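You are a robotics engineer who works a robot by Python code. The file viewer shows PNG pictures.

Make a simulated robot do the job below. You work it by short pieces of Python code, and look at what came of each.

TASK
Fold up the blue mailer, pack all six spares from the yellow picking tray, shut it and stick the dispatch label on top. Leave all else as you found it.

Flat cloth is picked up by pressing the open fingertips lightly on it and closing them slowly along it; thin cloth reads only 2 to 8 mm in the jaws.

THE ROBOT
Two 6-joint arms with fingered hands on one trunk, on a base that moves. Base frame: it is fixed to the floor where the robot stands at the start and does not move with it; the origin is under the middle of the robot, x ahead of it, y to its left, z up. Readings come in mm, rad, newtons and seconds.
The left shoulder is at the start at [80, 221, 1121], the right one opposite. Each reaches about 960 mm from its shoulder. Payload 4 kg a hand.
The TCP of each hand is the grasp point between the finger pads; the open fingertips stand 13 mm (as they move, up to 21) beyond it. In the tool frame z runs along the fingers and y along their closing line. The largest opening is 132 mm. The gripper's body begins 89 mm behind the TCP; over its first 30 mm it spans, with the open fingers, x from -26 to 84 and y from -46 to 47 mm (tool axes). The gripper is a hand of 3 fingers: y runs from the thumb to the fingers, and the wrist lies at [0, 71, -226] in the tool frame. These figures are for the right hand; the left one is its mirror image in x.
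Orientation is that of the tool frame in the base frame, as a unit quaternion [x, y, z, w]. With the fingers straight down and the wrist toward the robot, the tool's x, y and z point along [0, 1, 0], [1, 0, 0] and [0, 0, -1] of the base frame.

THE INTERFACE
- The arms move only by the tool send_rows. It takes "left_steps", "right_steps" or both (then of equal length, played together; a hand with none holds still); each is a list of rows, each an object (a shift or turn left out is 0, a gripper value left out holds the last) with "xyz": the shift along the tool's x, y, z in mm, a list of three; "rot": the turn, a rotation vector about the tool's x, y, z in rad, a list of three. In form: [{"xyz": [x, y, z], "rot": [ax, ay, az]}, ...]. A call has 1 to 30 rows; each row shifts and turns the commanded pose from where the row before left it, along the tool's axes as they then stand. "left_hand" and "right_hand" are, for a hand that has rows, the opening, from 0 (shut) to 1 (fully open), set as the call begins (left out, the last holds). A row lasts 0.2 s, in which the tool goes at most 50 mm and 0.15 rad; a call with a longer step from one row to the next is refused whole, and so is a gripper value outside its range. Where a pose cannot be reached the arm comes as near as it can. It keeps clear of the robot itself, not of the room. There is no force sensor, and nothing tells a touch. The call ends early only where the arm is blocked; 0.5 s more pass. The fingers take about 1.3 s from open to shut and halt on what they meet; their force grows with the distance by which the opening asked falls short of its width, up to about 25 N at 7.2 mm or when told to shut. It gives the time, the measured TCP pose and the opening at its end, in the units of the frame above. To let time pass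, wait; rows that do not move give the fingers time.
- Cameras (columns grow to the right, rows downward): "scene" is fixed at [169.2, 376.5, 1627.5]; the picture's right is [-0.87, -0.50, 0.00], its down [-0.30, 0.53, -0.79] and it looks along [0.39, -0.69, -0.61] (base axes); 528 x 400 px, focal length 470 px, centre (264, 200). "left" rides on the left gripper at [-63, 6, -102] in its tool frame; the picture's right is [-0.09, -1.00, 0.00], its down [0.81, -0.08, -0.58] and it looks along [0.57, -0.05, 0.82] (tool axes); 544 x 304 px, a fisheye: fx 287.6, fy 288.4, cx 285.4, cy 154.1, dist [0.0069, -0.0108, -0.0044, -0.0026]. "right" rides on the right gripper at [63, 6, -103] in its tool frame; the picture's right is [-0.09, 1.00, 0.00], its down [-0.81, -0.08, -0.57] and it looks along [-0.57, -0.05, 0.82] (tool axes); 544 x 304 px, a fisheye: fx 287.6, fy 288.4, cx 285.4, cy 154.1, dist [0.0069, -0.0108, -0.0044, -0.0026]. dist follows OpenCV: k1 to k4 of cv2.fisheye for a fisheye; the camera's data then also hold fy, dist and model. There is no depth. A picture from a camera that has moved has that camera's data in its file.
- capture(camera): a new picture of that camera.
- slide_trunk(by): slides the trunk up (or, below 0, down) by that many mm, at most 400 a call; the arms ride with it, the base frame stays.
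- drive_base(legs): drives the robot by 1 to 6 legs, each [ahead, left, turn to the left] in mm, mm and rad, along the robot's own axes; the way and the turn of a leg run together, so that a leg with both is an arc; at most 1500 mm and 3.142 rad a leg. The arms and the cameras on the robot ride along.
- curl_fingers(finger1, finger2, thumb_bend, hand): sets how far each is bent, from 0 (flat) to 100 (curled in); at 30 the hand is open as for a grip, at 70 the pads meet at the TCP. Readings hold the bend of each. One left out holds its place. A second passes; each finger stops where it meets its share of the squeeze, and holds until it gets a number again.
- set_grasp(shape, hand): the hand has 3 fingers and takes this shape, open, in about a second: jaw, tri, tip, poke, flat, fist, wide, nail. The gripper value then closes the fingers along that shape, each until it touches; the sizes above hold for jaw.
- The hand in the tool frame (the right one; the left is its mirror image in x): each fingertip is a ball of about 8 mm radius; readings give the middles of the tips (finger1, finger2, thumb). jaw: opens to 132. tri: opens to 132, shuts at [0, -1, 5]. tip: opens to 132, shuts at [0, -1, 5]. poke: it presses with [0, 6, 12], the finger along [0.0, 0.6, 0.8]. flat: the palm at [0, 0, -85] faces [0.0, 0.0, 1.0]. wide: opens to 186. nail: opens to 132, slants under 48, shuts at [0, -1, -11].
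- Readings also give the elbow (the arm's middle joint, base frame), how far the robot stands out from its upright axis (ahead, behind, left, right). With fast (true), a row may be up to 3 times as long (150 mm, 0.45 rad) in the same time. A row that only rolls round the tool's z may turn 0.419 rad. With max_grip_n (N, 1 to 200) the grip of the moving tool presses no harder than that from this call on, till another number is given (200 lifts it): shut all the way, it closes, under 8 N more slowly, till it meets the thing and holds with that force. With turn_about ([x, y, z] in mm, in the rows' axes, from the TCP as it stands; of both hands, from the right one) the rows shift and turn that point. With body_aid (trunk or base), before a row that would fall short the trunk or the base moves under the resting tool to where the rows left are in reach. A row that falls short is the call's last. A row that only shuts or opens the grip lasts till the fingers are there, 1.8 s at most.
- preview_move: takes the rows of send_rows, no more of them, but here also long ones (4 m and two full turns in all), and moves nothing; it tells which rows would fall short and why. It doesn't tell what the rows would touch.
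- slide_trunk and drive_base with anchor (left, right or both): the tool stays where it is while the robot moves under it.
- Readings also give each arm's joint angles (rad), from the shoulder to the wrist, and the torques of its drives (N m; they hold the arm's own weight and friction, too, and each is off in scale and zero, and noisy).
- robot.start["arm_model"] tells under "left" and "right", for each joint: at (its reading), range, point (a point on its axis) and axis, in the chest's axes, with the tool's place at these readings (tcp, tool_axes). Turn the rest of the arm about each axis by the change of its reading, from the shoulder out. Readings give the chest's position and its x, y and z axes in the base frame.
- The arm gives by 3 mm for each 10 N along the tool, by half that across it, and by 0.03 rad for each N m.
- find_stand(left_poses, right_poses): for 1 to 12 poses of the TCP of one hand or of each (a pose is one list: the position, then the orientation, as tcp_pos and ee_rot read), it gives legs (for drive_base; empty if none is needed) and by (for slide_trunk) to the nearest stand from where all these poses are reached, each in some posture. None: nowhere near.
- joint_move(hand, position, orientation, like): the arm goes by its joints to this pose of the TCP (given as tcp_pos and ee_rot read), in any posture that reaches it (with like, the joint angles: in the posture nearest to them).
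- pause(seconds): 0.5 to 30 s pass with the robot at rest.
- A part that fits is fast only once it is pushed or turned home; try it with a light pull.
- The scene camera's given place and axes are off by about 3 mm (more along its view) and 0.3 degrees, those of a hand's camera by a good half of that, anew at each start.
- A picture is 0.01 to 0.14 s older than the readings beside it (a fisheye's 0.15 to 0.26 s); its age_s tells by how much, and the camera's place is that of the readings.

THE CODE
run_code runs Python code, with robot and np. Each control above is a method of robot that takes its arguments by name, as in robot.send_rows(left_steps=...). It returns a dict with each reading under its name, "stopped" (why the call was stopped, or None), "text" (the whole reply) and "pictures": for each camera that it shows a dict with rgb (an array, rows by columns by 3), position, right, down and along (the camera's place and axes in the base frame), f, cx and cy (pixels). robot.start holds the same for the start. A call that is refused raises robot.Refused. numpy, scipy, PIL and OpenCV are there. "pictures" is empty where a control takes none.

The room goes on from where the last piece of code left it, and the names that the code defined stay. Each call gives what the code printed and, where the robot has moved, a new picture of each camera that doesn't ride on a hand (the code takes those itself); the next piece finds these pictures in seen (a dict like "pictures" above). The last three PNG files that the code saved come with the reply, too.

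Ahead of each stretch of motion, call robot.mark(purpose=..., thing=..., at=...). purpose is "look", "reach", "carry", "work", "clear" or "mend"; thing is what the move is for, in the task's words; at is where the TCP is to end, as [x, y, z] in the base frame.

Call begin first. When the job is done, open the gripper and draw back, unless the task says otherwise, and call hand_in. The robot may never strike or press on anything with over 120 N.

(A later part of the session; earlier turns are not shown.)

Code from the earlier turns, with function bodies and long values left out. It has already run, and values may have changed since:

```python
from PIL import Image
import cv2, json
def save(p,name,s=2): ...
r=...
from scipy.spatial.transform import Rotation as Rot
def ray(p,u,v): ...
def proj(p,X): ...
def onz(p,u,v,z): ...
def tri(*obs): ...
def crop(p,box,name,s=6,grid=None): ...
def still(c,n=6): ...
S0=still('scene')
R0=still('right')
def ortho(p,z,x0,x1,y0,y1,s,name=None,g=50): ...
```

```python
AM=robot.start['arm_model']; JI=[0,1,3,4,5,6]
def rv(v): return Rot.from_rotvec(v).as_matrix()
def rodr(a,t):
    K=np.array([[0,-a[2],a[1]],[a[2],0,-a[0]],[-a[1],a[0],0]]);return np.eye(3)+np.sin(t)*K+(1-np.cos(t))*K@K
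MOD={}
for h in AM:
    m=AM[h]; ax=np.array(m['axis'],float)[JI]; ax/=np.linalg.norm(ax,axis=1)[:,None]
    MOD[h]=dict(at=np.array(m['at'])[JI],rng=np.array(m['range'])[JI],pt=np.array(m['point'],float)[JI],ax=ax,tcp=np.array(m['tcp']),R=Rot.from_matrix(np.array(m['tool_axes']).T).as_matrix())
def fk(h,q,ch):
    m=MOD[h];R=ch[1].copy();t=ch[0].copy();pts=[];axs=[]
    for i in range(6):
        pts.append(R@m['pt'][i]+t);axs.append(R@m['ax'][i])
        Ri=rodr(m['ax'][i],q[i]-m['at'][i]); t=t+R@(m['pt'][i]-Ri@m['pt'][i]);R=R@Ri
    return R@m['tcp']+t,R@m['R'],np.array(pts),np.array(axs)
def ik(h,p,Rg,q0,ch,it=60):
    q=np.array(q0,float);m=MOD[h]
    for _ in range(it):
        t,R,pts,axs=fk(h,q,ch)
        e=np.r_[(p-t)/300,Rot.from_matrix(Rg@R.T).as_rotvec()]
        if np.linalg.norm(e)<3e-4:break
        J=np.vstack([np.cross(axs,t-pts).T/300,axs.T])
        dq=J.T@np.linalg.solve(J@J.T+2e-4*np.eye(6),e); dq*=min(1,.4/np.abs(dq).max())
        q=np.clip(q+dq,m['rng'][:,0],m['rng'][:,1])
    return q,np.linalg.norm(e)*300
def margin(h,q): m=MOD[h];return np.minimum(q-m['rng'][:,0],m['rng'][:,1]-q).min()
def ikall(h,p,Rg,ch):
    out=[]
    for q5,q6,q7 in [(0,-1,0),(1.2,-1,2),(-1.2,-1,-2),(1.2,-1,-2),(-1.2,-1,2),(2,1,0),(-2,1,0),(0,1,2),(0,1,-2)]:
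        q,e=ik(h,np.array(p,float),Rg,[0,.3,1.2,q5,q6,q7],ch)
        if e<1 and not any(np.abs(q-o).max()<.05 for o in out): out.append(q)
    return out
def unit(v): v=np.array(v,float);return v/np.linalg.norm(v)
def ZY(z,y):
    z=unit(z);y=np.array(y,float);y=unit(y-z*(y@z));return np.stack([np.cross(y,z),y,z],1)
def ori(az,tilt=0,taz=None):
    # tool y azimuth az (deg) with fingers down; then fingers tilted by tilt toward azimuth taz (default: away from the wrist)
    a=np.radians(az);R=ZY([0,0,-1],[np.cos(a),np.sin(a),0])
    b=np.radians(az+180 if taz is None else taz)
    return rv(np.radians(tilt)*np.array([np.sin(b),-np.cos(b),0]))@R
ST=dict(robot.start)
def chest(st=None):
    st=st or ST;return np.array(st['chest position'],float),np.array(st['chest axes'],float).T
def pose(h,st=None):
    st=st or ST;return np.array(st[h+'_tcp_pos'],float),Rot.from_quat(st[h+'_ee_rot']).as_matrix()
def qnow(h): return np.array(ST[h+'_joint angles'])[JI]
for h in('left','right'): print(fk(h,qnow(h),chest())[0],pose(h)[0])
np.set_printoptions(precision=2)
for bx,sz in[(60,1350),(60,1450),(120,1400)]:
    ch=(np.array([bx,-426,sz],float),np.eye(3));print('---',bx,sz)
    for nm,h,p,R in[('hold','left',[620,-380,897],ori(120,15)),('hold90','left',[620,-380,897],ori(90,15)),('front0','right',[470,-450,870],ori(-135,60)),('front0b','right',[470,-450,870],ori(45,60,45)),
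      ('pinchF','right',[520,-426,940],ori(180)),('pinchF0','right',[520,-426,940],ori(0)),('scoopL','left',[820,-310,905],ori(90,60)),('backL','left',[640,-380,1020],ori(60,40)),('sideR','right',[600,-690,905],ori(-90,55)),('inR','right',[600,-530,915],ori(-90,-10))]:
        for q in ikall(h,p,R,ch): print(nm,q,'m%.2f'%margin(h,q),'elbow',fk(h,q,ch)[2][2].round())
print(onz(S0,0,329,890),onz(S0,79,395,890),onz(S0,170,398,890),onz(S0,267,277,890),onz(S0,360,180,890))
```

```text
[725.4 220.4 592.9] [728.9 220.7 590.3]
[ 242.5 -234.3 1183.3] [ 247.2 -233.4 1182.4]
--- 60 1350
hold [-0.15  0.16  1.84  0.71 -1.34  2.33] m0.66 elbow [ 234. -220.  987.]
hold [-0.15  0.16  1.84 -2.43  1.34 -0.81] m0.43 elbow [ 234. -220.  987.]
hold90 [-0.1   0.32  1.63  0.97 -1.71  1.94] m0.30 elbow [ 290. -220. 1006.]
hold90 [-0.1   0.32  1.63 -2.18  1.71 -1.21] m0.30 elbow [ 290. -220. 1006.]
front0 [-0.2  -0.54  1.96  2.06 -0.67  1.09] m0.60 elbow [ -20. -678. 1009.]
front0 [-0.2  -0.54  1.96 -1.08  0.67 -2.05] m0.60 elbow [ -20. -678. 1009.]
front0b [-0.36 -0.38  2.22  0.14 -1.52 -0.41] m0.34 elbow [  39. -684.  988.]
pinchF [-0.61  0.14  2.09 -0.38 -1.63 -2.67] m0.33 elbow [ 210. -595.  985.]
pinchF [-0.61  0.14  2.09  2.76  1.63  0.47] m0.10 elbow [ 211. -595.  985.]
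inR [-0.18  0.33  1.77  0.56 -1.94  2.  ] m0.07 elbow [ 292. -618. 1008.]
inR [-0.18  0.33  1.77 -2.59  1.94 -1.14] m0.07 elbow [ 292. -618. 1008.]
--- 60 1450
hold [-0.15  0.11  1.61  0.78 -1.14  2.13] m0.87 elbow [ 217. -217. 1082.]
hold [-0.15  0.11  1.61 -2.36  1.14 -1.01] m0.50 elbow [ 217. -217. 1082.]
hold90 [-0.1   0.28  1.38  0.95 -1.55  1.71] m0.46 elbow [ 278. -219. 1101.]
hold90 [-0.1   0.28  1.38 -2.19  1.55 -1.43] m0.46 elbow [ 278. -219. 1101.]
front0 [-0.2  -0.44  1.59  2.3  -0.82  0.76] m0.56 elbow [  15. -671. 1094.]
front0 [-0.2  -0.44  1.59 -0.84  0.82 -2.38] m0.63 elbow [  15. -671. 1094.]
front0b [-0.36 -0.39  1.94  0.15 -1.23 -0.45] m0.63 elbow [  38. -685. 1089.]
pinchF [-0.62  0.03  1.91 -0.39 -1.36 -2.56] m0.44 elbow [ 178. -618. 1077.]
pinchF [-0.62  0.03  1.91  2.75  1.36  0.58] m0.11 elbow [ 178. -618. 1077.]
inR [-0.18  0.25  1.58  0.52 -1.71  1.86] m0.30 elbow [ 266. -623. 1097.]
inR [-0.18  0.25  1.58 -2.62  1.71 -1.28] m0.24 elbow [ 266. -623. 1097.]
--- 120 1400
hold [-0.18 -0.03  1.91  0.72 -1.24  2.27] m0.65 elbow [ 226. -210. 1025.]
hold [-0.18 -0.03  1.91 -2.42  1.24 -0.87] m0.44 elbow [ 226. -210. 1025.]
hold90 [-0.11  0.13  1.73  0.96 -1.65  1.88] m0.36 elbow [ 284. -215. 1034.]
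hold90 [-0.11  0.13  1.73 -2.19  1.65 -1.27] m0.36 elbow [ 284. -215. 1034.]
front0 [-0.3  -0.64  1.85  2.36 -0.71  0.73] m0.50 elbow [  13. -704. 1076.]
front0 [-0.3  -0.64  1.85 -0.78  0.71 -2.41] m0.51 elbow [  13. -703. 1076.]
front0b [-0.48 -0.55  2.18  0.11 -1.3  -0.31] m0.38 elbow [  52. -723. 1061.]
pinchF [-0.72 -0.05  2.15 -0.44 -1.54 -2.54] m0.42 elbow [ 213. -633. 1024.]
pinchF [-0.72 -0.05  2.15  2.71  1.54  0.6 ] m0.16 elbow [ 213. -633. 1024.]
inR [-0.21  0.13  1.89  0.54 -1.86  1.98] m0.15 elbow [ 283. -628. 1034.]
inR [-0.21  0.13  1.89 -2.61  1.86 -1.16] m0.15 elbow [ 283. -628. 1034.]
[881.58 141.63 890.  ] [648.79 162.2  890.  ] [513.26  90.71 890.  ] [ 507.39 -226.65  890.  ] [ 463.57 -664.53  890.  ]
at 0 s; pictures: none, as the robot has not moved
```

```python
from scipy.spatial.transform import Slerp
CMD={h:pose(h) for h in('left','right')}
LOG=[]
def upd(r):
    for k,v in r.items():
        if k not in('pictures','text'): ST[k]=v
    LOG.append({k:v for k,v in r.items() if k not in('pictures','text')})
    if r.get('stopped'): print('STOPPED:',r['stopped'])
    return r
def ang(A,B): return np.linalg.norm(Rot.from_matrix(A.T@B).as_rotvec())
def lerp(a,b,t): return a[0]+(b[0]-a[0])*t, a[1]@rv(Rot.from_matrix(a[1].T@b[1]).as_rotvec()*t)
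def plan(L=None,R=None,step=45,rstep=.14):
    """L,R: lists of waypoints (pos,R or None); same length if both; step may be a list per segment"""
    W={h:w for h,w in(('left',L),('right',R)) if w is not None}
    n=len(next(iter(W.values())));cur={h:CMD[h] for h in W};out={h:[] for h in W}
    for i in range(n):
        st=step[i] if hasattr(step,'__len__') else step
        tg={h:(cur[h] if W[h][i] is None else (cur[h][0] if W[h][i][0] is None else np.array(W[h][i][0],float),cur[h][1] if W[h][i][1] is None else W[h][i][1])) for h in W}
        k=max(1,*[int(np.ceil(max(np.linalg.norm(tg[h][0]-cur[h][0])/st,ang(cur[h][1],tg[h][1])/rstep)-1e-6)) for h in W])
        for h in W: out[h]+=[lerp(cur[h],tg[h],(j+1)/k) for j in range(k)]
        cur=tg
    return out
def torows(a,ps):
    rows=[]
    for b in ps:
        rows.append({'xyz':[float(x) for x in a[1].T@(b[0]-a[0])],'rot':[float(x) for x in Rot.from_matrix(a[1].T@b[1]).as_rotvec()]});a=b
    return rows
def check(pl,verbose=False,ch=None,q0=None):
    ch=ch or chest();res={}
    for h,ps in pl.items():
        q=qnow(h) if q0 is None else q0[h];mm=9;me=0;mj=0;ez=9999;m6=9
        for i,(p,R) in enumerate(ps):
            q2,e=ik(h,p,R,q,ch);mj=max(mj,np.abs(q2-q).max());q=q2;mm=min(mm,margin(h,q));me=max(me,e);ez=min(ez,fk(h,q,ch)[2][2][2]);m6=min(m6,abs(q[4]))
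            if verbose:print(h,i,p.round(),q,round(e,1))
        print(h,'rows',len(ps),'margin %.2f err %.1f jump %.2f |q6|min %.2f elbow zmin %.0f'%(mm,me,mj,m6,ez),'q',q);res[h]=q
    return res
def prev(pl):
    r=robot.preview_move(**{h+'_steps':torows(CMD[h],ps[:30]) for h,ps in pl.items()});print(r['text'])
def rep(hs=('left','right')):
    for h in hs:
        p,R=pose(h);print(h,'tcp',p,'dev',(p-CMD[h][0]).round(1),'rotdev',Rot.from_matrix(R@CMD[h][1].T).as_rotvec().round(3).tolist(),'grip',ST[h+'_grip_width'],'q',qnow(h))
def go(pl,lh=None,rh=None,**kw):
    n=len(next(iter(pl.values())));k=int(np.ceil(n/30));sz=int(np.ceil(n/k))
    for i in range(0,n,sz):
        a={h+'_steps':torows(CMD[h],ps[i:i+sz]) for h,ps in pl.items()}
        if i==0:
            if lh is not None:a['left_hand']=lh
            if rh is not None:a['right_hand']=rh
        r=upd(robot.send_rows(**a,**kw))
        for h,ps in pl.items():CMD[h]=ps[i:i+sz][-1]
        if r.get('stopped'): print(r['text']);break
    rep(pl.keys());return r
def rebase(hs=('left','right')):
    for h in hs:CMD[h]=pose(h)
def cam(c): return robot.capture(camera=c)['pictures'][c]
pl=plan(L=[([690,300,610],ori(20,25,0)),([540,320,680],ori(75,18,0)),([470,240,760],ori(120,15))],
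        R=[([340,-270,1100],ori(-20,10,0)),([400,-260,900],ori(-80,30,20)),([370,-200,720],ori(-130,45,40))])
check(pl,True);prev(pl)
```

```text
left 0 [716. 247. 597.] [ 0.06  0.63  1.02  0.06 -1.87  0.05] 0.0
left 1 [703. 274. 603.] [ 0.12  0.61  1.08  0.13 -1.92  0.11] 0.0
left 2 [690. 300. 610.] [ 0.18  0.59  1.12  0.19 -1.97  0.17] 0.0
left 3 [671. 302. 619.] [ 0.2   0.54  1.23  0.27 -2.01  0.3 ] 9.0
left 4 [652. 305. 628.] [ 0.22  0.49  1.34  0.35 -2.01  0.43] 26.1
left 5 [634. 308. 636.] [ 0.25  0.45  1.43  0.43 -2.01  0.56] 38.8
left 6 [615. 310. 645.] [ 0.27  0.4   1.52  0.51 -2.01  0.7 ] 47.1
left 7 [596. 312. 654.] [ 0.3   0.36  1.61  0.59 -2.01  0.83] 51.4
left 8 [578. 315. 662.] [ 0.33  0.32  1.69  0.66 -2.01  0.97] 52.0
left 9 [559. 318. 671.] [ 0.36  0.28  1.77  0.73 -2.01  1.1 ] 49.7
left 10 [540. 320. 680.] [ 0.39  0.24  1.85  0.79 -2.01  1.23] 44.9
left 11 [531. 310. 690.] [ 0.39  0.22  1.89  0.85 -2.01  1.37] 38.4
left 12 [522. 300. 700.] [ 0.39  0.21  1.94  0.9  -2.01  1.51] 29.7
left 13 [514. 290. 710.] [ 0.39  0.19  1.98  0.94 -2.01  1.65] 19.3
left 14 [505. 280. 720.] [ 0.38  0.18  2.03  0.97 -2.01  1.78] 7.5
left 15 [496. 270. 730.] [ 0.38  0.16  2.08  0.99 -1.99  1.91] 0.0
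left 16 [488. 260. 740.] [ 0.38  0.14  2.12  1.01 -1.96  2.04] 0.0
left 17 [479. 250. 750.] [ 0.38  0.13  2.17  1.02 -1.92  2.16] 0.0
left 18 [470. 240. 760.] [ 0.38  0.11  2.22  1.02 -1.88  2.29] 0.0
left rows 19 margin 0.00 err 52.0 jump 0.15 |q6|min 1.87 elbow zmin 752 q [ 0.38  0.11  2.22  1.02 -1.88  2.29]
right 0 [ 278. -246. 1155.] [ 0.13  1.31  2.28 -0.    2.01 -0.02] 17.2
right 1 [ 309. -258. 1127.] [ 0.2   1.23  2.28 -0.06  2.01 -0.02] 68.9
right 2 [ 340. -270. 1100.] [ 0.25  1.16  2.26 -0.13  2.01 -0.04] 121.7
right 3 [ 348. -269. 1075.] [ 0.31  1.09  2.3  -0.27  2.01 -0.12] 134.3
right 4 [ 355. -268. 1050.] [ 0.37  1.    2.34 -0.41  2.01 -0.21] 143.4
right 5 [ 362. -266. 1025.] [ 0.42  0.91  2.38 -0.57  2.01 -0.31] 148.8
right 6 [ 370. -265. 1000.] [ 0.47  0.81  2.43 -0.73  2.01 -0.43] 150.6
right 7 [ 378. -264.  975.] [ 0.51  0.7   2.47 -0.91  2.01 -0.55] 148.2
right 8 [ 385. -262.  950.] [ 0.55  0.58  2.51 -1.09  2.01 -0.69] 140.4
right 9 [ 392. -261.  925.] [ 0.58  0.44  2.55 -1.29  2.01 -0.84] 125.3
right 10 [ 400. -260.  900.] [ 0.59  0.3   2.57 -1.49  2.01 -1.  ] 99.3
right 11 [ 396. -252.  878.] [ 0.6   0.17  2.57 -1.58  2.01 -1.07] 68.7
right 12 [ 392. -245.  855.] [ 0.62  0.05  2.57 -1.64  2.01 -1.14] 36.2
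right 13 [ 389. -238.  832.] [ 0.64 -0.07  2.56 -1.68  2.01 -1.2 ] 3.1
right 14 [ 385. -230.  810.] [ 0.66 -0.18  2.54 -1.71  1.92 -1.25] 0.0
right 15 [ 381. -222.  788.] [ 0.68 -0.28  2.51 -1.72  1.83 -1.3 ] 0.0
right 16 [ 378. -215.  765.] [ 0.7  -0.37  2.47 -1.72  1.74 -1.34] 0.0
right 17 [ 374. -208.  742.] [ 0.71 -0.45  2.42 -1.7   1.65 -1.39] 0.0
right 18 [ 370. -200.  720.] [ 0.72 -0.53  2.36 -1.67  1.56 -1.43] 0.0
right rows 19 margin 0.00 err 150.6 jump 0.20 |q6|min 1.56 elbow zmin 744 q [ 0.72 -0.53  2.36 -1.67  1.56 -1.43]
left hand would fall short: row 4, 5, 6, 7, 8, 9, 10, 11, 12, 13, 14, 15, 16, 17, 18, 19 (row 4: joint 5 at its end (1 is at the shoulder); short by 10.0 mm and 0.052 rad; another posture of the arm reaches the last pose; with body_aid the robot looks for a place from which the rows are in reach)
right hand would fall short: row 1, 2, 3, 4, 5, 6, 7, 8, 9, 10, 11, 12, 13, 14, 15, 16, 17, 18, 19 (row 1: the arm would meet the robot's body; short by 28.0 mm and 0.087 rad; the last pose is in reach with the trunk moved by 250.0 mm; with body_aid the robot looks for a place from which the rows are in reach)
left fingertips at the last pose, as now bent (base frame): [[443.0, 308.0, 736.0], [423.0, 296.0, 736.0], [505.0, 177.0, 776.0]]
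right fingertips at the last pose, as now bent (base frame): [[350.0, -250.0, 667.0], [332.0, -233.0, 664.0], [403.0, -155.0, 770.0]]
at 0 s; pictures: scene
```

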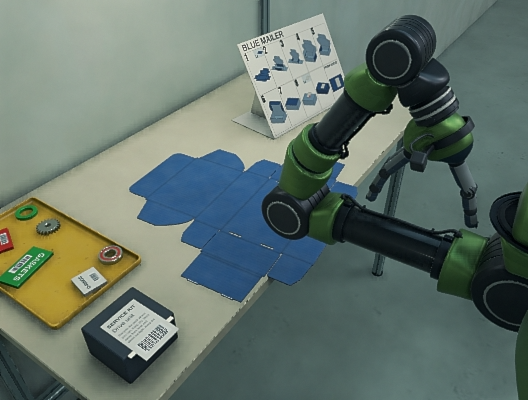

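```python
ZT=890
def frontpose(th,v=-400,r=52,side=40,hx=518,hz=ZT+1):
    t=np.radians(th);d=np.array([-np.cos(t),0,np.sin(t)]);n=np.array([np.sin(t),0,np.cos(t)]) # d radial, n inner-face normal
    s=np.radians(side)
    return np.array([hx,v,hz])+d*r, ZY(-d*np.cos(s)+np.array([0,-1,0])*np.sin(s),-n)
for bx,by,sz in[(0,-426,1400),(0,-426,1470),(50,-426,1470),(0,-470,1470)]:
  ch=(np.array([bx,by,sz],float),np.eye(3));print('---',bx,by,sz)
  for side in (30,45):
    for q in ikall('left',*frontpose(0,side=side),ch):
        s=''
        for th in range(0,131,10):
            q,e=ik('left',*frontpose(th,side=side),q,ch)
            if th in(0,50,90,130): s+=' | %d %s m%.2f e%.0f'%(th,q[3:],margin('left',q),e)
        print(side,s, q[:3])
  for nm,h,p,R in[('scoopLid','right',[800,-540,905],ori(-135,55)),('backR','right',[670,-480,960],ori(-120,0)),('sideR','right',[600,-690,905],ori(-125,55)),('inR','right',[600,-540,915],ori(-90,0))]:
        for q in ikall(h,p,R,ch): print(nm,q,'m%.2f'%margin(h,q),'elbow',fk(h,q,ch)[2][2].round())
```

```text
--- 0 -426 1400
45  | 0 [ 2.66 -1.36  0.55] m0.20 e0 | 50 [ 1.5  -0.43  2.23] m0.62 e0 | 90 [ 0.57 -1.1   3.  ] m0.00 e153 | 130 [ 0.56 -1.53  3.  ] m0.00 e237 [-0.06  0.47  1.25]
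45  | 0 [-0.48  1.36 -2.59] m0.41 e0 | 50 [-1.65  0.43 -0.92] m0.62 e0 | 90 [-2.57  1.08  0.34] m0.29 e0 | 130 [-2.58  1.55  0.64] m0.28 e0 [-0.07  0.4   1.36]
scoopLid [ 0.09  0.64  0.59  1.93 -0.96  1.09] m0.56 elbow [ 331. -670. 1124.]
scoopLid [ 0.09  0.64  0.59 -1.21  0.96 -2.05] m0.56 elbow [ 331. -670. 1124.]
backR [-0.19  0.56  1.35  0.51 -1.44  2.34] m0.57 elbow [ 306. -603. 1105.]
backR [-0.19  0.57  1.35 -2.63  1.44 -0.8 ] m0.24 elbow [ 306. -603. 1105.]
sideR [ 0.53  0.21  1.27  1.66 -1.49  1.48] m0.51 elbow [ 179. -705. 1042.]
sideR [ 0.53  0.21  1.27 -1.48  1.49 -1.66] m0.51 elbow [ 179. -705. 1042.]
inR [-0.07  0.42  1.46  0.71 -1.76  1.82] m0.25 elbow [ 263. -634. 1073.]
inR [-0.07  0.42  1.46 -2.43  1.76 -1.32] m0.25 elbow [ 263. -634. 1074.]
--- 0 -426 1470
45  | 0 [ 2.67 -1.61  0.42] m0.19 e0 | 50 [ 1.91 -0.46  1.77] m0.84 e0 | 90 [ 0.65 -0.92  3.  ] m0.00 e108 | 130 [ 0.58 -1.36  3.  ] m0.00 e202 [-0.06  0.46  1.06]
45  | 0 [-0.47  1.61 -2.72] m0.28 e0 | 50 [-1.23  0.46 -1.38] m0.84 e0 | 90 [-2.49  0.91  0.2 ] m0.37 e0 | 130 [-2.57  1.38  0.53] m0.29 e0 [-0.07  0.4   1.15]
backR [-0.19  0.53  1.2   0.53 -1.28  2.24] m0.73 elbow [ 297. -605. 1168.]
backR [-0.19  0.53  1.2  -2.61  1.28 -0.9 ] m0.26 elbow [ 297. -605. 1168.]
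sideR [ 0.53  0.29  0.95  1.68 -1.52  1.24] m0.49 elbow [ 201. -718. 1122.]
sideR [ 0.53  0.29  0.95 -1.46  1.52 -1.9 ] m0.49 elbow [ 201. -718. 1122.]
inR [-0.07  0.4   1.28  0.7  -1.61  1.7 ] m0.39 elbow [ 257. -634. 1140.]
inR [-0.07  0.4   1.28 -2.44  1.61 -1.45] m0.39 elbow [ 257. -634. 1140.]
--- 50 -426 1470
45  | 0 [ 2.7  -1.6   0.39] m0.16 e0 | 50 [ 2.02 -0.44  1.66] m0.72 e0 | 90 [ 0.64 -0.92  3.  ] m0.00 e114 | 130 [ 0.57 -1.42  3.  ] m0.00 e218 [-0.07  0.31  1.29]
45  | 0 [-0.44  1.6  -2.75] m0.25 e0 | 50 [-1.12  0.44 -1.49] m0.72 e0 | 90 [-2.5   0.9   0.22] m0.36 e0 | 130 [-2.58  1.43  0.57] m0.28 e0 [-0.07  0.25  1.37]
scoopLid [ 0.1   0.58  0.47  2.04 -1.04  0.89] m0.43 elbow [ 364. -671. 1179.]
scoopLid [ 0.1   0.58  0.47 -1.11  1.04 -2.25] m0.43 elbow [ 364. -671. 1179.]
backR [-0.2   0.39  1.43  0.52 -1.34  2.3 ] m0.67 elbow [ 301. -611. 1138.]
backR [-0.21  0.39  1.43 -2.63  1.34 -0.84] m0.24 elbow [ 301. -611. 1138.]
sideR [ 0.59  0.15  1.15  1.66 -1.57  1.3 ] m0.44 elbow [ 205. -698. 1105.]
sideR [ 0.59  0.15  1.15 -1.48  1.57 -1.85] m0.44 elbow [ 205. -698. 1105.]
inR [-0.08  0.25  1.49  0.7  -1.66  1.74] m0.35 elbow [ 258. -637. 1117.]
inR [-0.08  0.25  1.49 -2.44  1.66 -1.4 ] m0.35 elbow [ 258. -637. 1117.]
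--- 0 -470 1470
30  | 0 [-0.25  1.53 -2.92] m0.09 e0 | 50 [-1.54  0.23 -1.23] m0.72 e0 | 90 [-2.77  1.04  0.24] m0.09 e0 | 130 [-2.75  1.5   0.4 ] m0.11 e0 [-0.07  0.47  1.13]
45  | 0 [ 2.54 -1.68  0.53] m0.32 e0 | 50 [ 1.8  -0.63  1.86] m0.84 e0 | 90 [ 0.73 -0.99  3.  ] m0.00 e73 | 130 [ 0.58 -1.41  3.  ] m0.00 e182 [0.02 0.45 1.08]
45  | 0 [-0.6   1.68 -2.61] m0.33 e0 | 50 [-1.34  0.63 -1.28] m0.84 e0 | 90 [-2.41  0.99  0.09] m0.45 e0 | 130 [-2.56  1.43  0.46] m0.30 e0 [0.02 0.4  1.16]
backR [-0.26  0.57  1.14  0.51 -1.22  2.3 ] m0.70 elbow [ 303. -630. 1175.]
backR [-0.26  0.57  1.14 -2.64  1.22 -0.84] m0.23 elbow [ 303. -630. 1175.]
sideR [ 0.44  0.22  1.05  1.7  -1.43  1.26] m0.58 elbow [ 185. -741. 1113.]
sideR [ 0.44  0.22  1.05 -1.44  1.43 -1.88] m0.58 elbow [ 185. -741. 1113.]
inR [-0.15  0.41  1.26  0.69 -1.55  1.75] m0.45 elbow [ 260. -663. 1142.]
inR [-0.15  0.41  1.26 -2.45  1.55 -1.39] m0.41 elbow [ 260. -663. 1143.]
at 0 s; pictures: none, as the robot has not moved
```

```python
def frontpose(th,v=-445,r=58,side=35,hx=518,hz=ZT+1):
    t=np.radians(th);d=np.array([-np.cos(t),0,np.sin(t)]);n=np.array([np.sin(t),0,np.cos(t)])
    s=np.radians(side)
    return np.array([hx,v,hz])+d*r, ZY(-d*np.cos(s)+np.array([0,1,0])*np.sin(s),-n)
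for bx,by,sz in[(40,-370,1440),(40,-340,1440),(40,-340,1400),(70,-340,1440)]:
  ch=(np.array([bx,by,sz],float),np.eye(3));print('---',bx,by,sz)
  q,e=ik('right',*frontpose(0),[0,-.2,1.5,-.4,1.5,-2.6],ch);s=str(q[:3])
  for th in range(0,131,10):
        q,e=ik('right',*frontpose(th),q,ch)
        if th in(0,50,90,130): s+=' | %d %s m%.2f e%.0f'%(th,q[3:],margin('right',q),e)
  print(s)
  for nm,h,p,R in[('scoopLid','left',[770,-320,905],ori(135,55)),('backL','left',[640,-380,960],ori(120,0)),('sideL','left',[500,-170,880],ori(150,60)),('inL','left',[560,-310,915],ori(90,0)),('holdR','right',[580,-480,900],ori(-130,15))]:
        for q in ikall(h,p,R,ch): print(nm,q,'m%.2f'%margin(h,q),'elbow',fk(h,q,ch)[2][2].round())
```

```text
--- 40 -370 1440
[-0.1  -0.31  1.17] | 0 [-0.38  1.48 -2.76] m0.24 e0 | 50 [-1.58  0.37 -1.13] m0.56 e0 | 90 [-2.67  1.12  0.24] m0.19 e0 | 130 [-2.69  1.63  0.49] m0.17 e0
scoopLid [-0.02  0.38  0.91  1.96 -0.84  1.1 ] m0.87 elbow [ 292. -153. 1107.]
scoopLid [-0.02  0.38  0.91 -1.18  0.84 -2.04] m0.87 elbow [ 292. -153. 1107.]
backL [-0.33  0.4   1.5   0.45 -1.36  2.46] m0.54 elbow [ 288. -208. 1110.]
backL [-0.34  0.4   1.5  -2.7   1.36 -0.68] m0.17 elbow [ 288. -208. 1110.]
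sideL [ 0.48 -0.38  1.62  1.95 -1.11  1.1 ] m0.77 elbow [  24. -198. 1078.]
sideL [ 0.48 -0.38  1.62 -1.19  1.11 -2.04] m0.77 elbow [  24. -198. 1078.]
inL [-0.2   0.2   1.65  0.69 -1.66  1.91] m0.34 elbow [ 228. -172. 1081.]
inL [-0.2   0.2   1.65 -2.46  1.66 -1.24] m0.34 elbow [ 228. -172. 1081.]
holdR [-0.04  0.    1.77  0.73 -1.14  2.22] m0.79 elbow [ 156. -589. 1066.]
holdR [-0.04  0.    1.77 -2.41  1.14 -0.93] m0.45 elbow [ 156. -589. 1066.]
--- 40 -340 1440
[ 0.09 -0.31  1.17] | 0 [-0.52  1.54 -2.63] m0.37 e0 | 50 [-1.59  0.53 -1.14] m0.56 e0 | 90 [-2.61  1.16  0.16] m0.25 e0 | 130 [-2.68  1.65  0.43] m0.18 e0
scoopLid [-0.08  0.39  0.9   2.   -0.79  1.07] m0.86 elbow [ 294. -134. 1108.]
scoopLid [-0.08  0.39  0.9  -1.14  0.79 -2.07] m0.86 elbow [ 294. -134. 1108.]
backL [-0.39  0.43  1.46  0.42 -1.32  2.5 ] m0.50 elbow [ 293. -191. 1115.]
backL [-0.39  0.43  1.46 -2.72  1.32 -0.64] m0.14 elbow [ 293. -191. 1115.]
sideL [ 0.34 -0.41  1.64  2.04 -0.99  1.03] m0.74 elbow [   8. -158. 1081.]
sideL [ 0.34 -0.41  1.64 -1.11  0.99 -2.12] m0.74 elbow [   8. -158. 1081.]
inL [-0.27  0.22  1.62  0.67 -1.62  1.95] m0.39 elbow [ 233. -150. 1083.]
inL [-0.27  0.22  1.62 -2.47  1.62 -1.19] m0.39 elbow [ 233. -150. 1083.]
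holdR [ 0.04  0.    1.77  0.77 -1.19  2.15] m0.79 elbow [ 157. -562. 1066.]
holdR [ 0.04  0.    1.77 -2.37  1.19 -0.99] m0.49 elbow [ 157. -562. 1066.]
--- 40 -340 1400
[ 0.09 -0.39  1.38] | 0 [-0.52  1.43 -2.57] m0.44 e0 | 50 [-1.77  0.54 -0.92] m0.44 e0 | 90 [-2.63  1.27  0.22] m0.23 e0 | 130 [-2.68  1.75  0.48] m0.19 e0
scoopLid [-0.08  0.34  1.09  1.86 -0.73  1.27] m1.01 elbow [ 278. -133. 1060.]
scoopLid [-0.08  0.34  1.09 -1.28  0.73 -1.87] m1.06 elbow [ 278. -133. 1060.]
backL [-0.39  0.45  1.53  0.41 -1.42  2.54] m0.46 elbow [ 301. -194. 1081.]
backL [-0.39  0.45  1.53 -2.73  1.42 -0.6 ] m0.13 elbow [ 301. -194. 1081.]
sideL [ 0.34 -0.45  1.79  1.97 -0.95  1.15] m0.70 elbow [  -6. -163. 1046.]
sideL [ 0.34 -0.45  1.79 -1.17  0.95 -2.  ] m0.70 elbow [  -6. -163. 1046.]
inL [-0.27  0.24  1.71  0.68 -1.71  2.02] m0.30 elbow [ 241. -153. 1046.]
inL [-0.27  0.24  1.71 -2.46  1.71 -1.12] m0.30 elbow [ 241. -153. 1046.]
holdR [ 0.04  0.02  1.87  0.75 -1.28  2.24] m0.69 elbow [ 163. -563. 1026.]
holdR [ 0.04  0.02  1.87 -2.4   1.28 -0.9 ] m0.47 elbow [ 163. -563. 1026.]
--- 70 -340 1440
[ 0.11 -0.37  1.21] | 0 [-0.53  1.57 -2.63] m0.37 e0 | 50 [-1.52  0.54 -1.21] m0.52 e0 | 90 [-2.61  1.16  0.15] m0.26 e0 | 130 [-2.68  1.69  0.45] m0.18 e0
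scoopLid [-0.09  0.28  1.06  1.96 -0.76  1.13] m0.91 elbow [ 288. -132. 1091.]
scoopLid [-0.09  0.28  1.06 -1.19  0.76 -2.01] m0.99 elbow [ 287. -132. 1091.]
backL [-0.41  0.35  1.57  0.4  -1.35  2.53] m0.47 elbow [ 299. -185. 1102.]
backL [-0.41  0.35  1.57 -2.74  1.35 -0.61] m0.12 elbow [ 299. -185. 1102.]
sideL [ 0.4  -0.48  1.68  2.02 -1.06  1.03] m0.67 elbow [  19. -174. 1090.]
sideL [ 0.4  -0.48  1.68 -1.13  1.06 -2.12] m0.67 elbow [  19. -174. 1090.]
inL [-0.28  0.15  1.72  0.67 -1.63  1.98] m0.38 elbow [ 236. -145. 1075.]
inL [-0.28  0.15  1.72 -2.47  1.63 -1.16] m0.38 elbow [ 236. -145. 1075.]
holdR [ 0.05 -0.08  1.86  0.77 -1.2   2.16] m0.71 elbow [ 157. -561. 1064.]
holdR [ 0.05 -0.08  1.86 -2.37  1.2  -0.99] m0.49 elbow [ 157. -561. 1064.]
at 0 s; pictures: none, as the robot has not moved
```

```python
def handsph(h,p,R,g=1.0):
    sx=1 if h=='right' else -1;yt=8+66*g;S=[((0,0,-122),48),((0,18,-165),45),((0,71,-226),55),((63*sx,6,-103),22)]
    for t in np.linspace(0,1,7):
        y=36+(yt-36)*t;z=-85+90*t;r=12-4*t
        S+=[((12,y,z),r),((-12,y,z),r),((0,-y,z),r)]
    return np.array([p+R@np.array(c,float) for c,r in S]),np.array([r for c,r in S],float)
def armsph(h,q,ch,g=1.0):
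    p,R,pts,_=fk(h,q,ch);C,r=handsph(h,p,R,g)
    ex=[pts[1]+(pts[2]-pts[1])*t for t in np.linspace(0,1,8)]+[pts[2]+(pts[4]-pts[2])*t for t in np.linspace(0,1,8)]
    return np.vstack([C,ex]),np.r_[r,[58]*8,[48]*8]
TA=np.array([507.4,-226.7]);TU=unit([0.996,-0.088]);TV=unit([0.088,0.996]) # table frame
def boxd(C,lo,hi): return np.linalg.norm(np.maximum(0,np.maximum(lo-C,C-hi)),axis=1)
def tabled(C,r):
    L=np.c_[(C[:,:2]-TA)@TU,(C[:,:2]-TA)@TV,C[:,2]]
    return (boxd(L,np.array([-12,-1100,800]),np.array([750,402,890]))-r).min()
def jplan(h,qs,q0=None,step=45,rstep=.135,ch=None):
    from scipy.interpolate import CubicSpline
    ch=ch or chest();qs=np.array([qnow(h) if q0 is None else q0]+list(qs))
    f=CubicSpline(np.linspace(0,1,len(qs)),qs,bc_type='natural') if len(qs)>2 else (lambda t:qs[0]+(qs[1]-qs[0])*t)
    ts=np.linspace(0,1,400);Q=[f(t) for t in ts];F=[fk(h,q,ch)[:2] for q in Q]
    c=np.r_[0,np.cumsum([max(np.linalg.norm(F[i+1][0]-F[i][0])/step,ang(F[i+1][1],F[i][1])/rstep,np.abs(Q[i+1]-Q[i]).max()/.2) for i in range(399)])]
    n=int(np.ceil(c[-1]));idx=[int(np.searchsorted(c,c[-1]*(j+1)/n-1e-9)) for j in range(n)]
    off=CMD[h][0]-F[0][0];dR=CMD[h][1]@F[0][1].T
    out=[(F[i][0]+off*(1-(j+1)/n),rv(Rot.from_matrix(dR).as_rotvec()*(1-(j+1)/n))@F[i][1]) for j,i in enumerate(idx)]
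    return out,[Q[i] for i in idx]
ch=chest()
qL,e=ik('left',np.array([500,270,790.]),ori(135,45),[.3,0,1.8,1.3,-1.2,2],ch);print(qL,e)
qm=(qnow('left')+qL)/2+np.array([.2,0,0,0,0,0])
psL,QL=jplan('left',[qm,qL])
for p,q in zip(psL,QL): print(p[0].round(),round(tabled(*armsph('left',q,ch))))
print('rise',[round(tabled(*armsph('left',qL,(ch[0]+[0,0,d],ch[1])))) for d in range(0,321,40)])
prev({'left':psL})
```

```text
[ 0.63 -0.02  2.17  1.41 -1.49  2.16] 0.016960071357504592
[729. 247. 593.] 20
[726. 272. 595.] 41
[723. 295. 598.] 61
[717. 320. 601.] 82
[709. 343. 605.] 102
[700. 363. 609.] 121
[690. 382. 613.] 139
[678. 399. 618.] 157
[666. 413. 623.] 173
[652. 424. 628.] 188
[639. 431. 635.] 193
[626. 433. 642.] 195
[613. 432. 651.] 194
[600. 424. 661.] 190
[588. 412. 673.] 184
[576. 396. 687.] 176
[563. 375. 704.] 154
[550. 351. 722.] 125
[535. 325. 743.] 96
[519. 298. 765.] 72
[500. 270. 790.] 48
rise [48, 48, 55, 81, 114, 141, 157, 181, 209]
every row is in reach
left fingertips at the last pose, as now bent (base frame): [[472.0, 314.0, 735.0], [455.0, 297.0, 735.0], [537.0, 231.0, 841.0]]
at 0 s; pictures: scene
```

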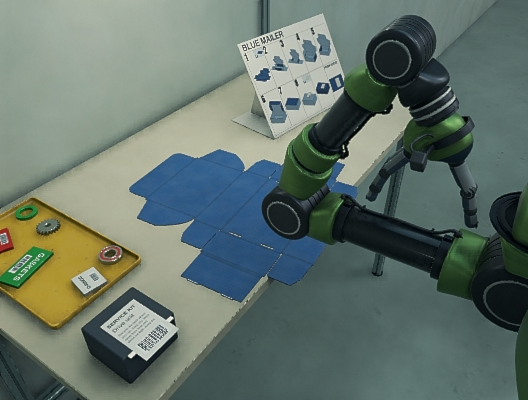

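```python
psL,QL=jplan('left',[qL])
cl=[round(tabled(*armsph('left',q,ch))) for q in QL];print(cl)
assert min(cl)>=14
robot.mark(purpose='reach',thing='blue mailer',at=[560,-80,1110])
r=go({'left':psL});print(r['text'])
r=upd(robot.slide_trunk(by=320));print(r['text'])
for h in CMD: print(h,pose(h)[0]-CMD[h][0])
rebase()
ch=chest()
pR=frontpose(0);pR=(pR[0]-75*pR[1][:,2]-np.array([60,-350,0]),pR[1])
qR,e=ik('right',*pR,[0,-.3,1.2,-.5,1.5,-2.6],ch);print(pR[0],qR,e)
psR,QR=jplan('right',[qR])
for p,q in zip(psR,QR): print(p[0].round(),round(tabled(*armsph('right',q,ch))))
```

```text
[11, 24, 37, 50, 61, 72, 84, 90, 96, 100, 102, 103, 104, 105, 106, 104, 92, 76, 62, 55, 48]
Traceback (most recent call last):
  File "code10", line 4, in <module>
    assert min(cl)>=14
           ^^^^^^^^^^^
AssertionError
at 0 s; pictures: none, as the robot has not moved
```

```python
robot.mark(purpose='reach',thing='blue mailer',at=[560,-80,1110])
r=go({'left':psL});print(r['text'])
assert not r['stopped']
r=upd(robot.slide_trunk(by=320));print(r['text'])
for h in CMD: print(h,pose(h)[0]-CMD[h][0])
rebase()
ch=chest()
pR=frontpose(0);pR=(pR[0]-75*pR[1][:,2]-np.array([60,-350,0]),pR[1])
qR,e=ik('right',*pR,[0,-.3,1.2,-.5,1.5,-2.6],ch);print(pR[0],qR,e)
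psR,QR=jplan('right',[qR])
for p,q in zip(psR,QR): print(p[0].round(),round(tabled(*armsph('right',q,ch))))
L1=still('left',3);save(L1,'a.png');S1=still('scene');save(S1,'b.png',2);R1=still('right',3);save(R1,'c.png')
```

```text
left tcp [498.  270.7 787.9] dev [-2.   0.7 -2.1] rotdev [0.001, 0.0, -0.003] grip 131.9 q [ 0.64 -0.03  2.18  1.42 -1.5   2.16]
time: 5.5
left_tcp_pos: [498.0, 270.7, 787.9]
left_ee_rot: [-0.352, 0.854, -0.353, 0.146]
left_grip_width: 131.9
left_shape: jaw
left_bend: [30.0, 30.0, 30.0]
left_fingertips: [[-12.0, 73.6, 5.0], [11.3, 74.3, 4.4], [-0.1, -74.7, 4.3]]
left_joint angles: [0.637, -0.03, 0.0, 2.18, 1.421, -1.497, 2.159]
left_joint torques: [0.75, 7.73, 0.6, 7.42, 0.83, 0.5, -0.02]
left_elbow: [99.5, 236.9, 744.3]
right_tcp_pos: [246.0, -233.5, 1182.2]
right_ee_rot: [0.707, 0.707, -0.001, -0.001]
right_grip_width: 131.8
right_shape: jaw
right_bend: [30.0, 30.0, 30.0]
right_fingertips: [[12.1, 73.7, 5.1], [-12.2, 73.5, 5.8], [-0.6, -74.7, 4.4]]
right_joint angles: [0.056, 1.4, 0.0, 2.274, 0.038, 1.913, -0.03]
right_joint torques: [-2.68, 17.12, -0.58, -4.01, 0.01, -0.21, -0.04]
right_elbow: [456.5, -239.3, 1093.6]
left joints allow a turn about the tool's z of: [0.873, -0.698]
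trunk travel left (down, up): [-373.0, 467.0]
robot x, y, heading: [-0.9, -0.3, -0.0]
stands out: [552.0, 290.0, 486.0, 296.0]
chest position: [3.0, -0.0, 1120.7]
chest axes: [[1.0, 0.0, -0.0023], [0.0, 1.0, -0.0002], [0.0023, 0.0002, 1.0]]
time: 10.1
left_tcp_pos: [498.5, 270.3, 1110.1]
left_ee_rot: [-0.352, 0.854, -0.353, 0.146]
left_grip_width: 131.9
left_shape: jaw
left_bend: [30.0, 30.0, 30.0]
left_fingertips: [[-12.0, 73.6, 5.0], [11.3, 74.3, 4.4], [-0.1, -74.7, 4.3]]
left_joint angles: [0.639, -0.031, 0.0, 2.18, 1.421, -1.499, 2.157]
left_joint torques: [0.54, 7.44, 0.97, 6.94, 0.78, 0.5, -0.05]
left_elbow: [103.3, 237.2, 1064.9]
right_tcp_pos: [247.6, -233.6, 1501.6]
right_ee_rot: [0.707, 0.707, -0.001, -0.001]
right_grip_width: 131.8
right_shape: jaw
right_bend: [30.0, 30.0, 30.0]
right_fingertips: [[12.1, 73.7, 5.1], [-12.2, 73.5, 5.8], [-0.6, -74.7, 4.4]]
right_joint angles: [0.056, 1.4, 0.0, 2.276, 0.038, 1.911, -0.03]
right_joint torques: [-3.05, 17.29, -0.51, -4.31, -0.08, -0.28, -0.01]
right_elbow: [453.5, -244.4, 1414.9]
trunk travel left (down, up): [-693.0, 147.0]
robot x, y, heading: [-0.9, -0.3, -0.0]
stands out: [553.0, 290.0, 486.0, 296.0]
chest position: [3.7, 0.8, 1441.0]
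chest axes: [[1.0, 0.0, -0.0024], [0.0, 1.0, -0.0003], [0.0024, 0.0003, 1.0]]
left [ -1.5    0.31 320.1 ]
right [  0.4  -0.2 319.2]
[ 338.56 -138.02  891.  ] [ 0.57 -0.45  1.24 -0.82  1.82 -2.39] 0.0005526016250037348
[ 255. -224. 1499.] 443
[ 264. -214. 1496.] 418
[ 273. -206. 1493.] 395
[ 285. -197. 1489.] 371
[ 298. -190. 1485.] 348
[ 313. -184. 1479.] 327
[ 330. -178. 1472.] 308
[ 347. -175. 1462.] 292
[ 366. -172. 1451.] 278
[ 384. -171. 1437.] 268
[ 404. -171. 1418.] 260
[ 422. -172. 1398.] 258
[ 440. -175. 1373.] 259
[ 456. -178. 1345.] 258
[ 469. -182. 1313.] 241
[ 480. -186. 1275.] 212
[ 486. -190. 1235.] 169
[ 487. -193. 1192.] 121
[ 484. -194. 1149.] 84
[ 474. -193. 1104.] 67
[ 461. -190. 1063.] 78
[ 443. -185. 1024.] 62
[ 421. -177.  985.] 51
[ 395. -166.  949.] 77
[ 367. -153.  918.] 111
[ 339. -138.  891.] 144
at 10 s; pictures: scene, a.png, b.png, c.png
```

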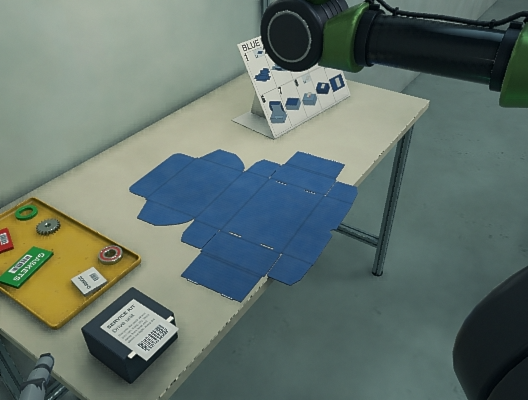

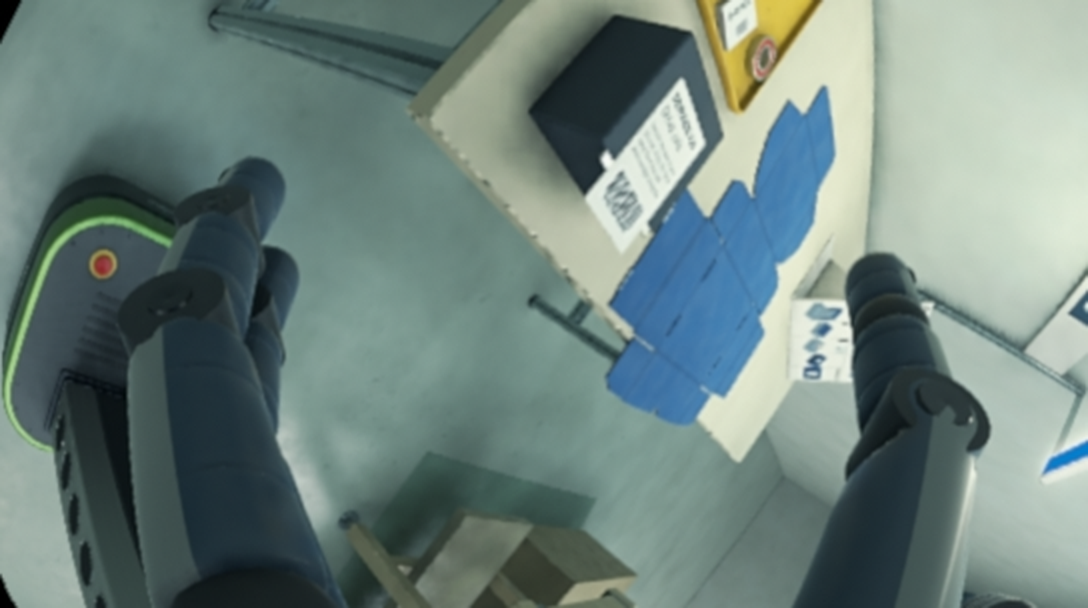

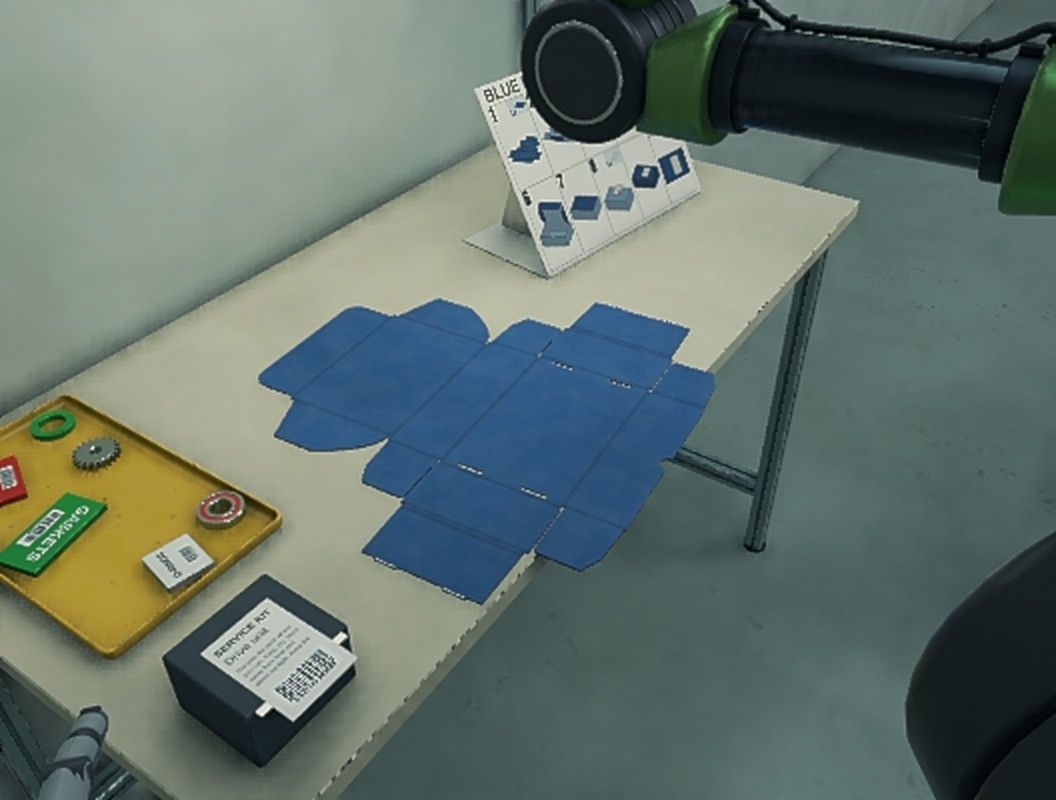

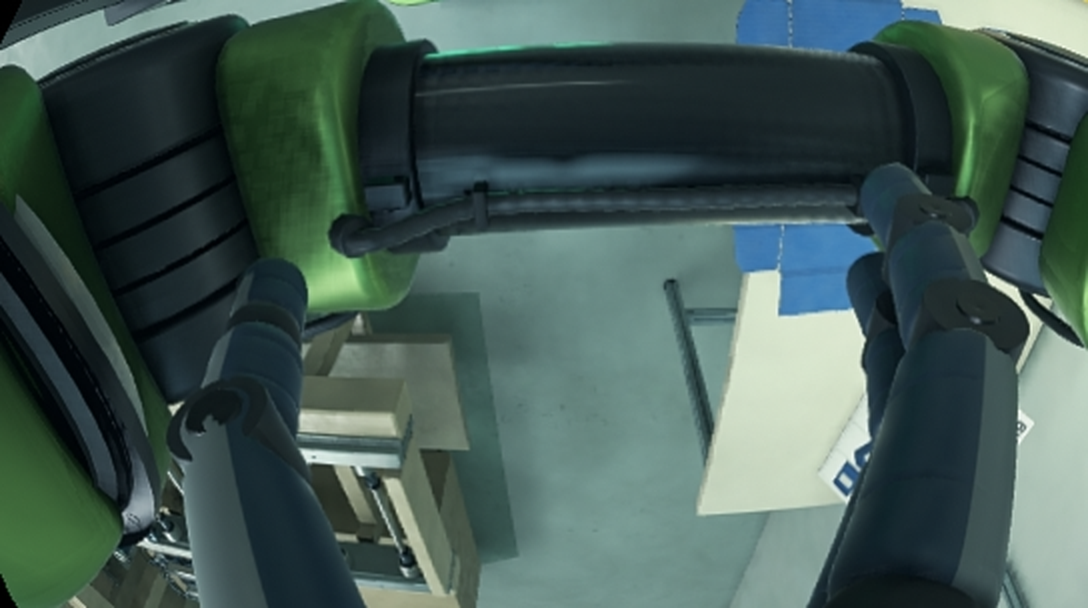

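```python
prev({'right':psR})
crop(L1,(240,0,440,240),'a.png',5,10)
crop(S1,(120,140,370,310),'b.png',6,10)
ortho(S1,891,420,1010,-740,-120,2.0,'c.png')
```

```text
right hand would fall short: row 26 (row 26: the arm would meet the robot's body; short by 33.0 mm and 0.07 rad; the last pose is in reach with the trunk moved by 50.0 mm; with body_aid the robot looks for a place from which the rows are in reach)
right fingertips at the last pose, as now bent (base frame): [[349.0, -146.0, 818.0], [336.0, -126.0, 818.0], [341.0, -136.0, 967.0]]
at 10 s; pictures: scene, a.png, b.png, c.png
```

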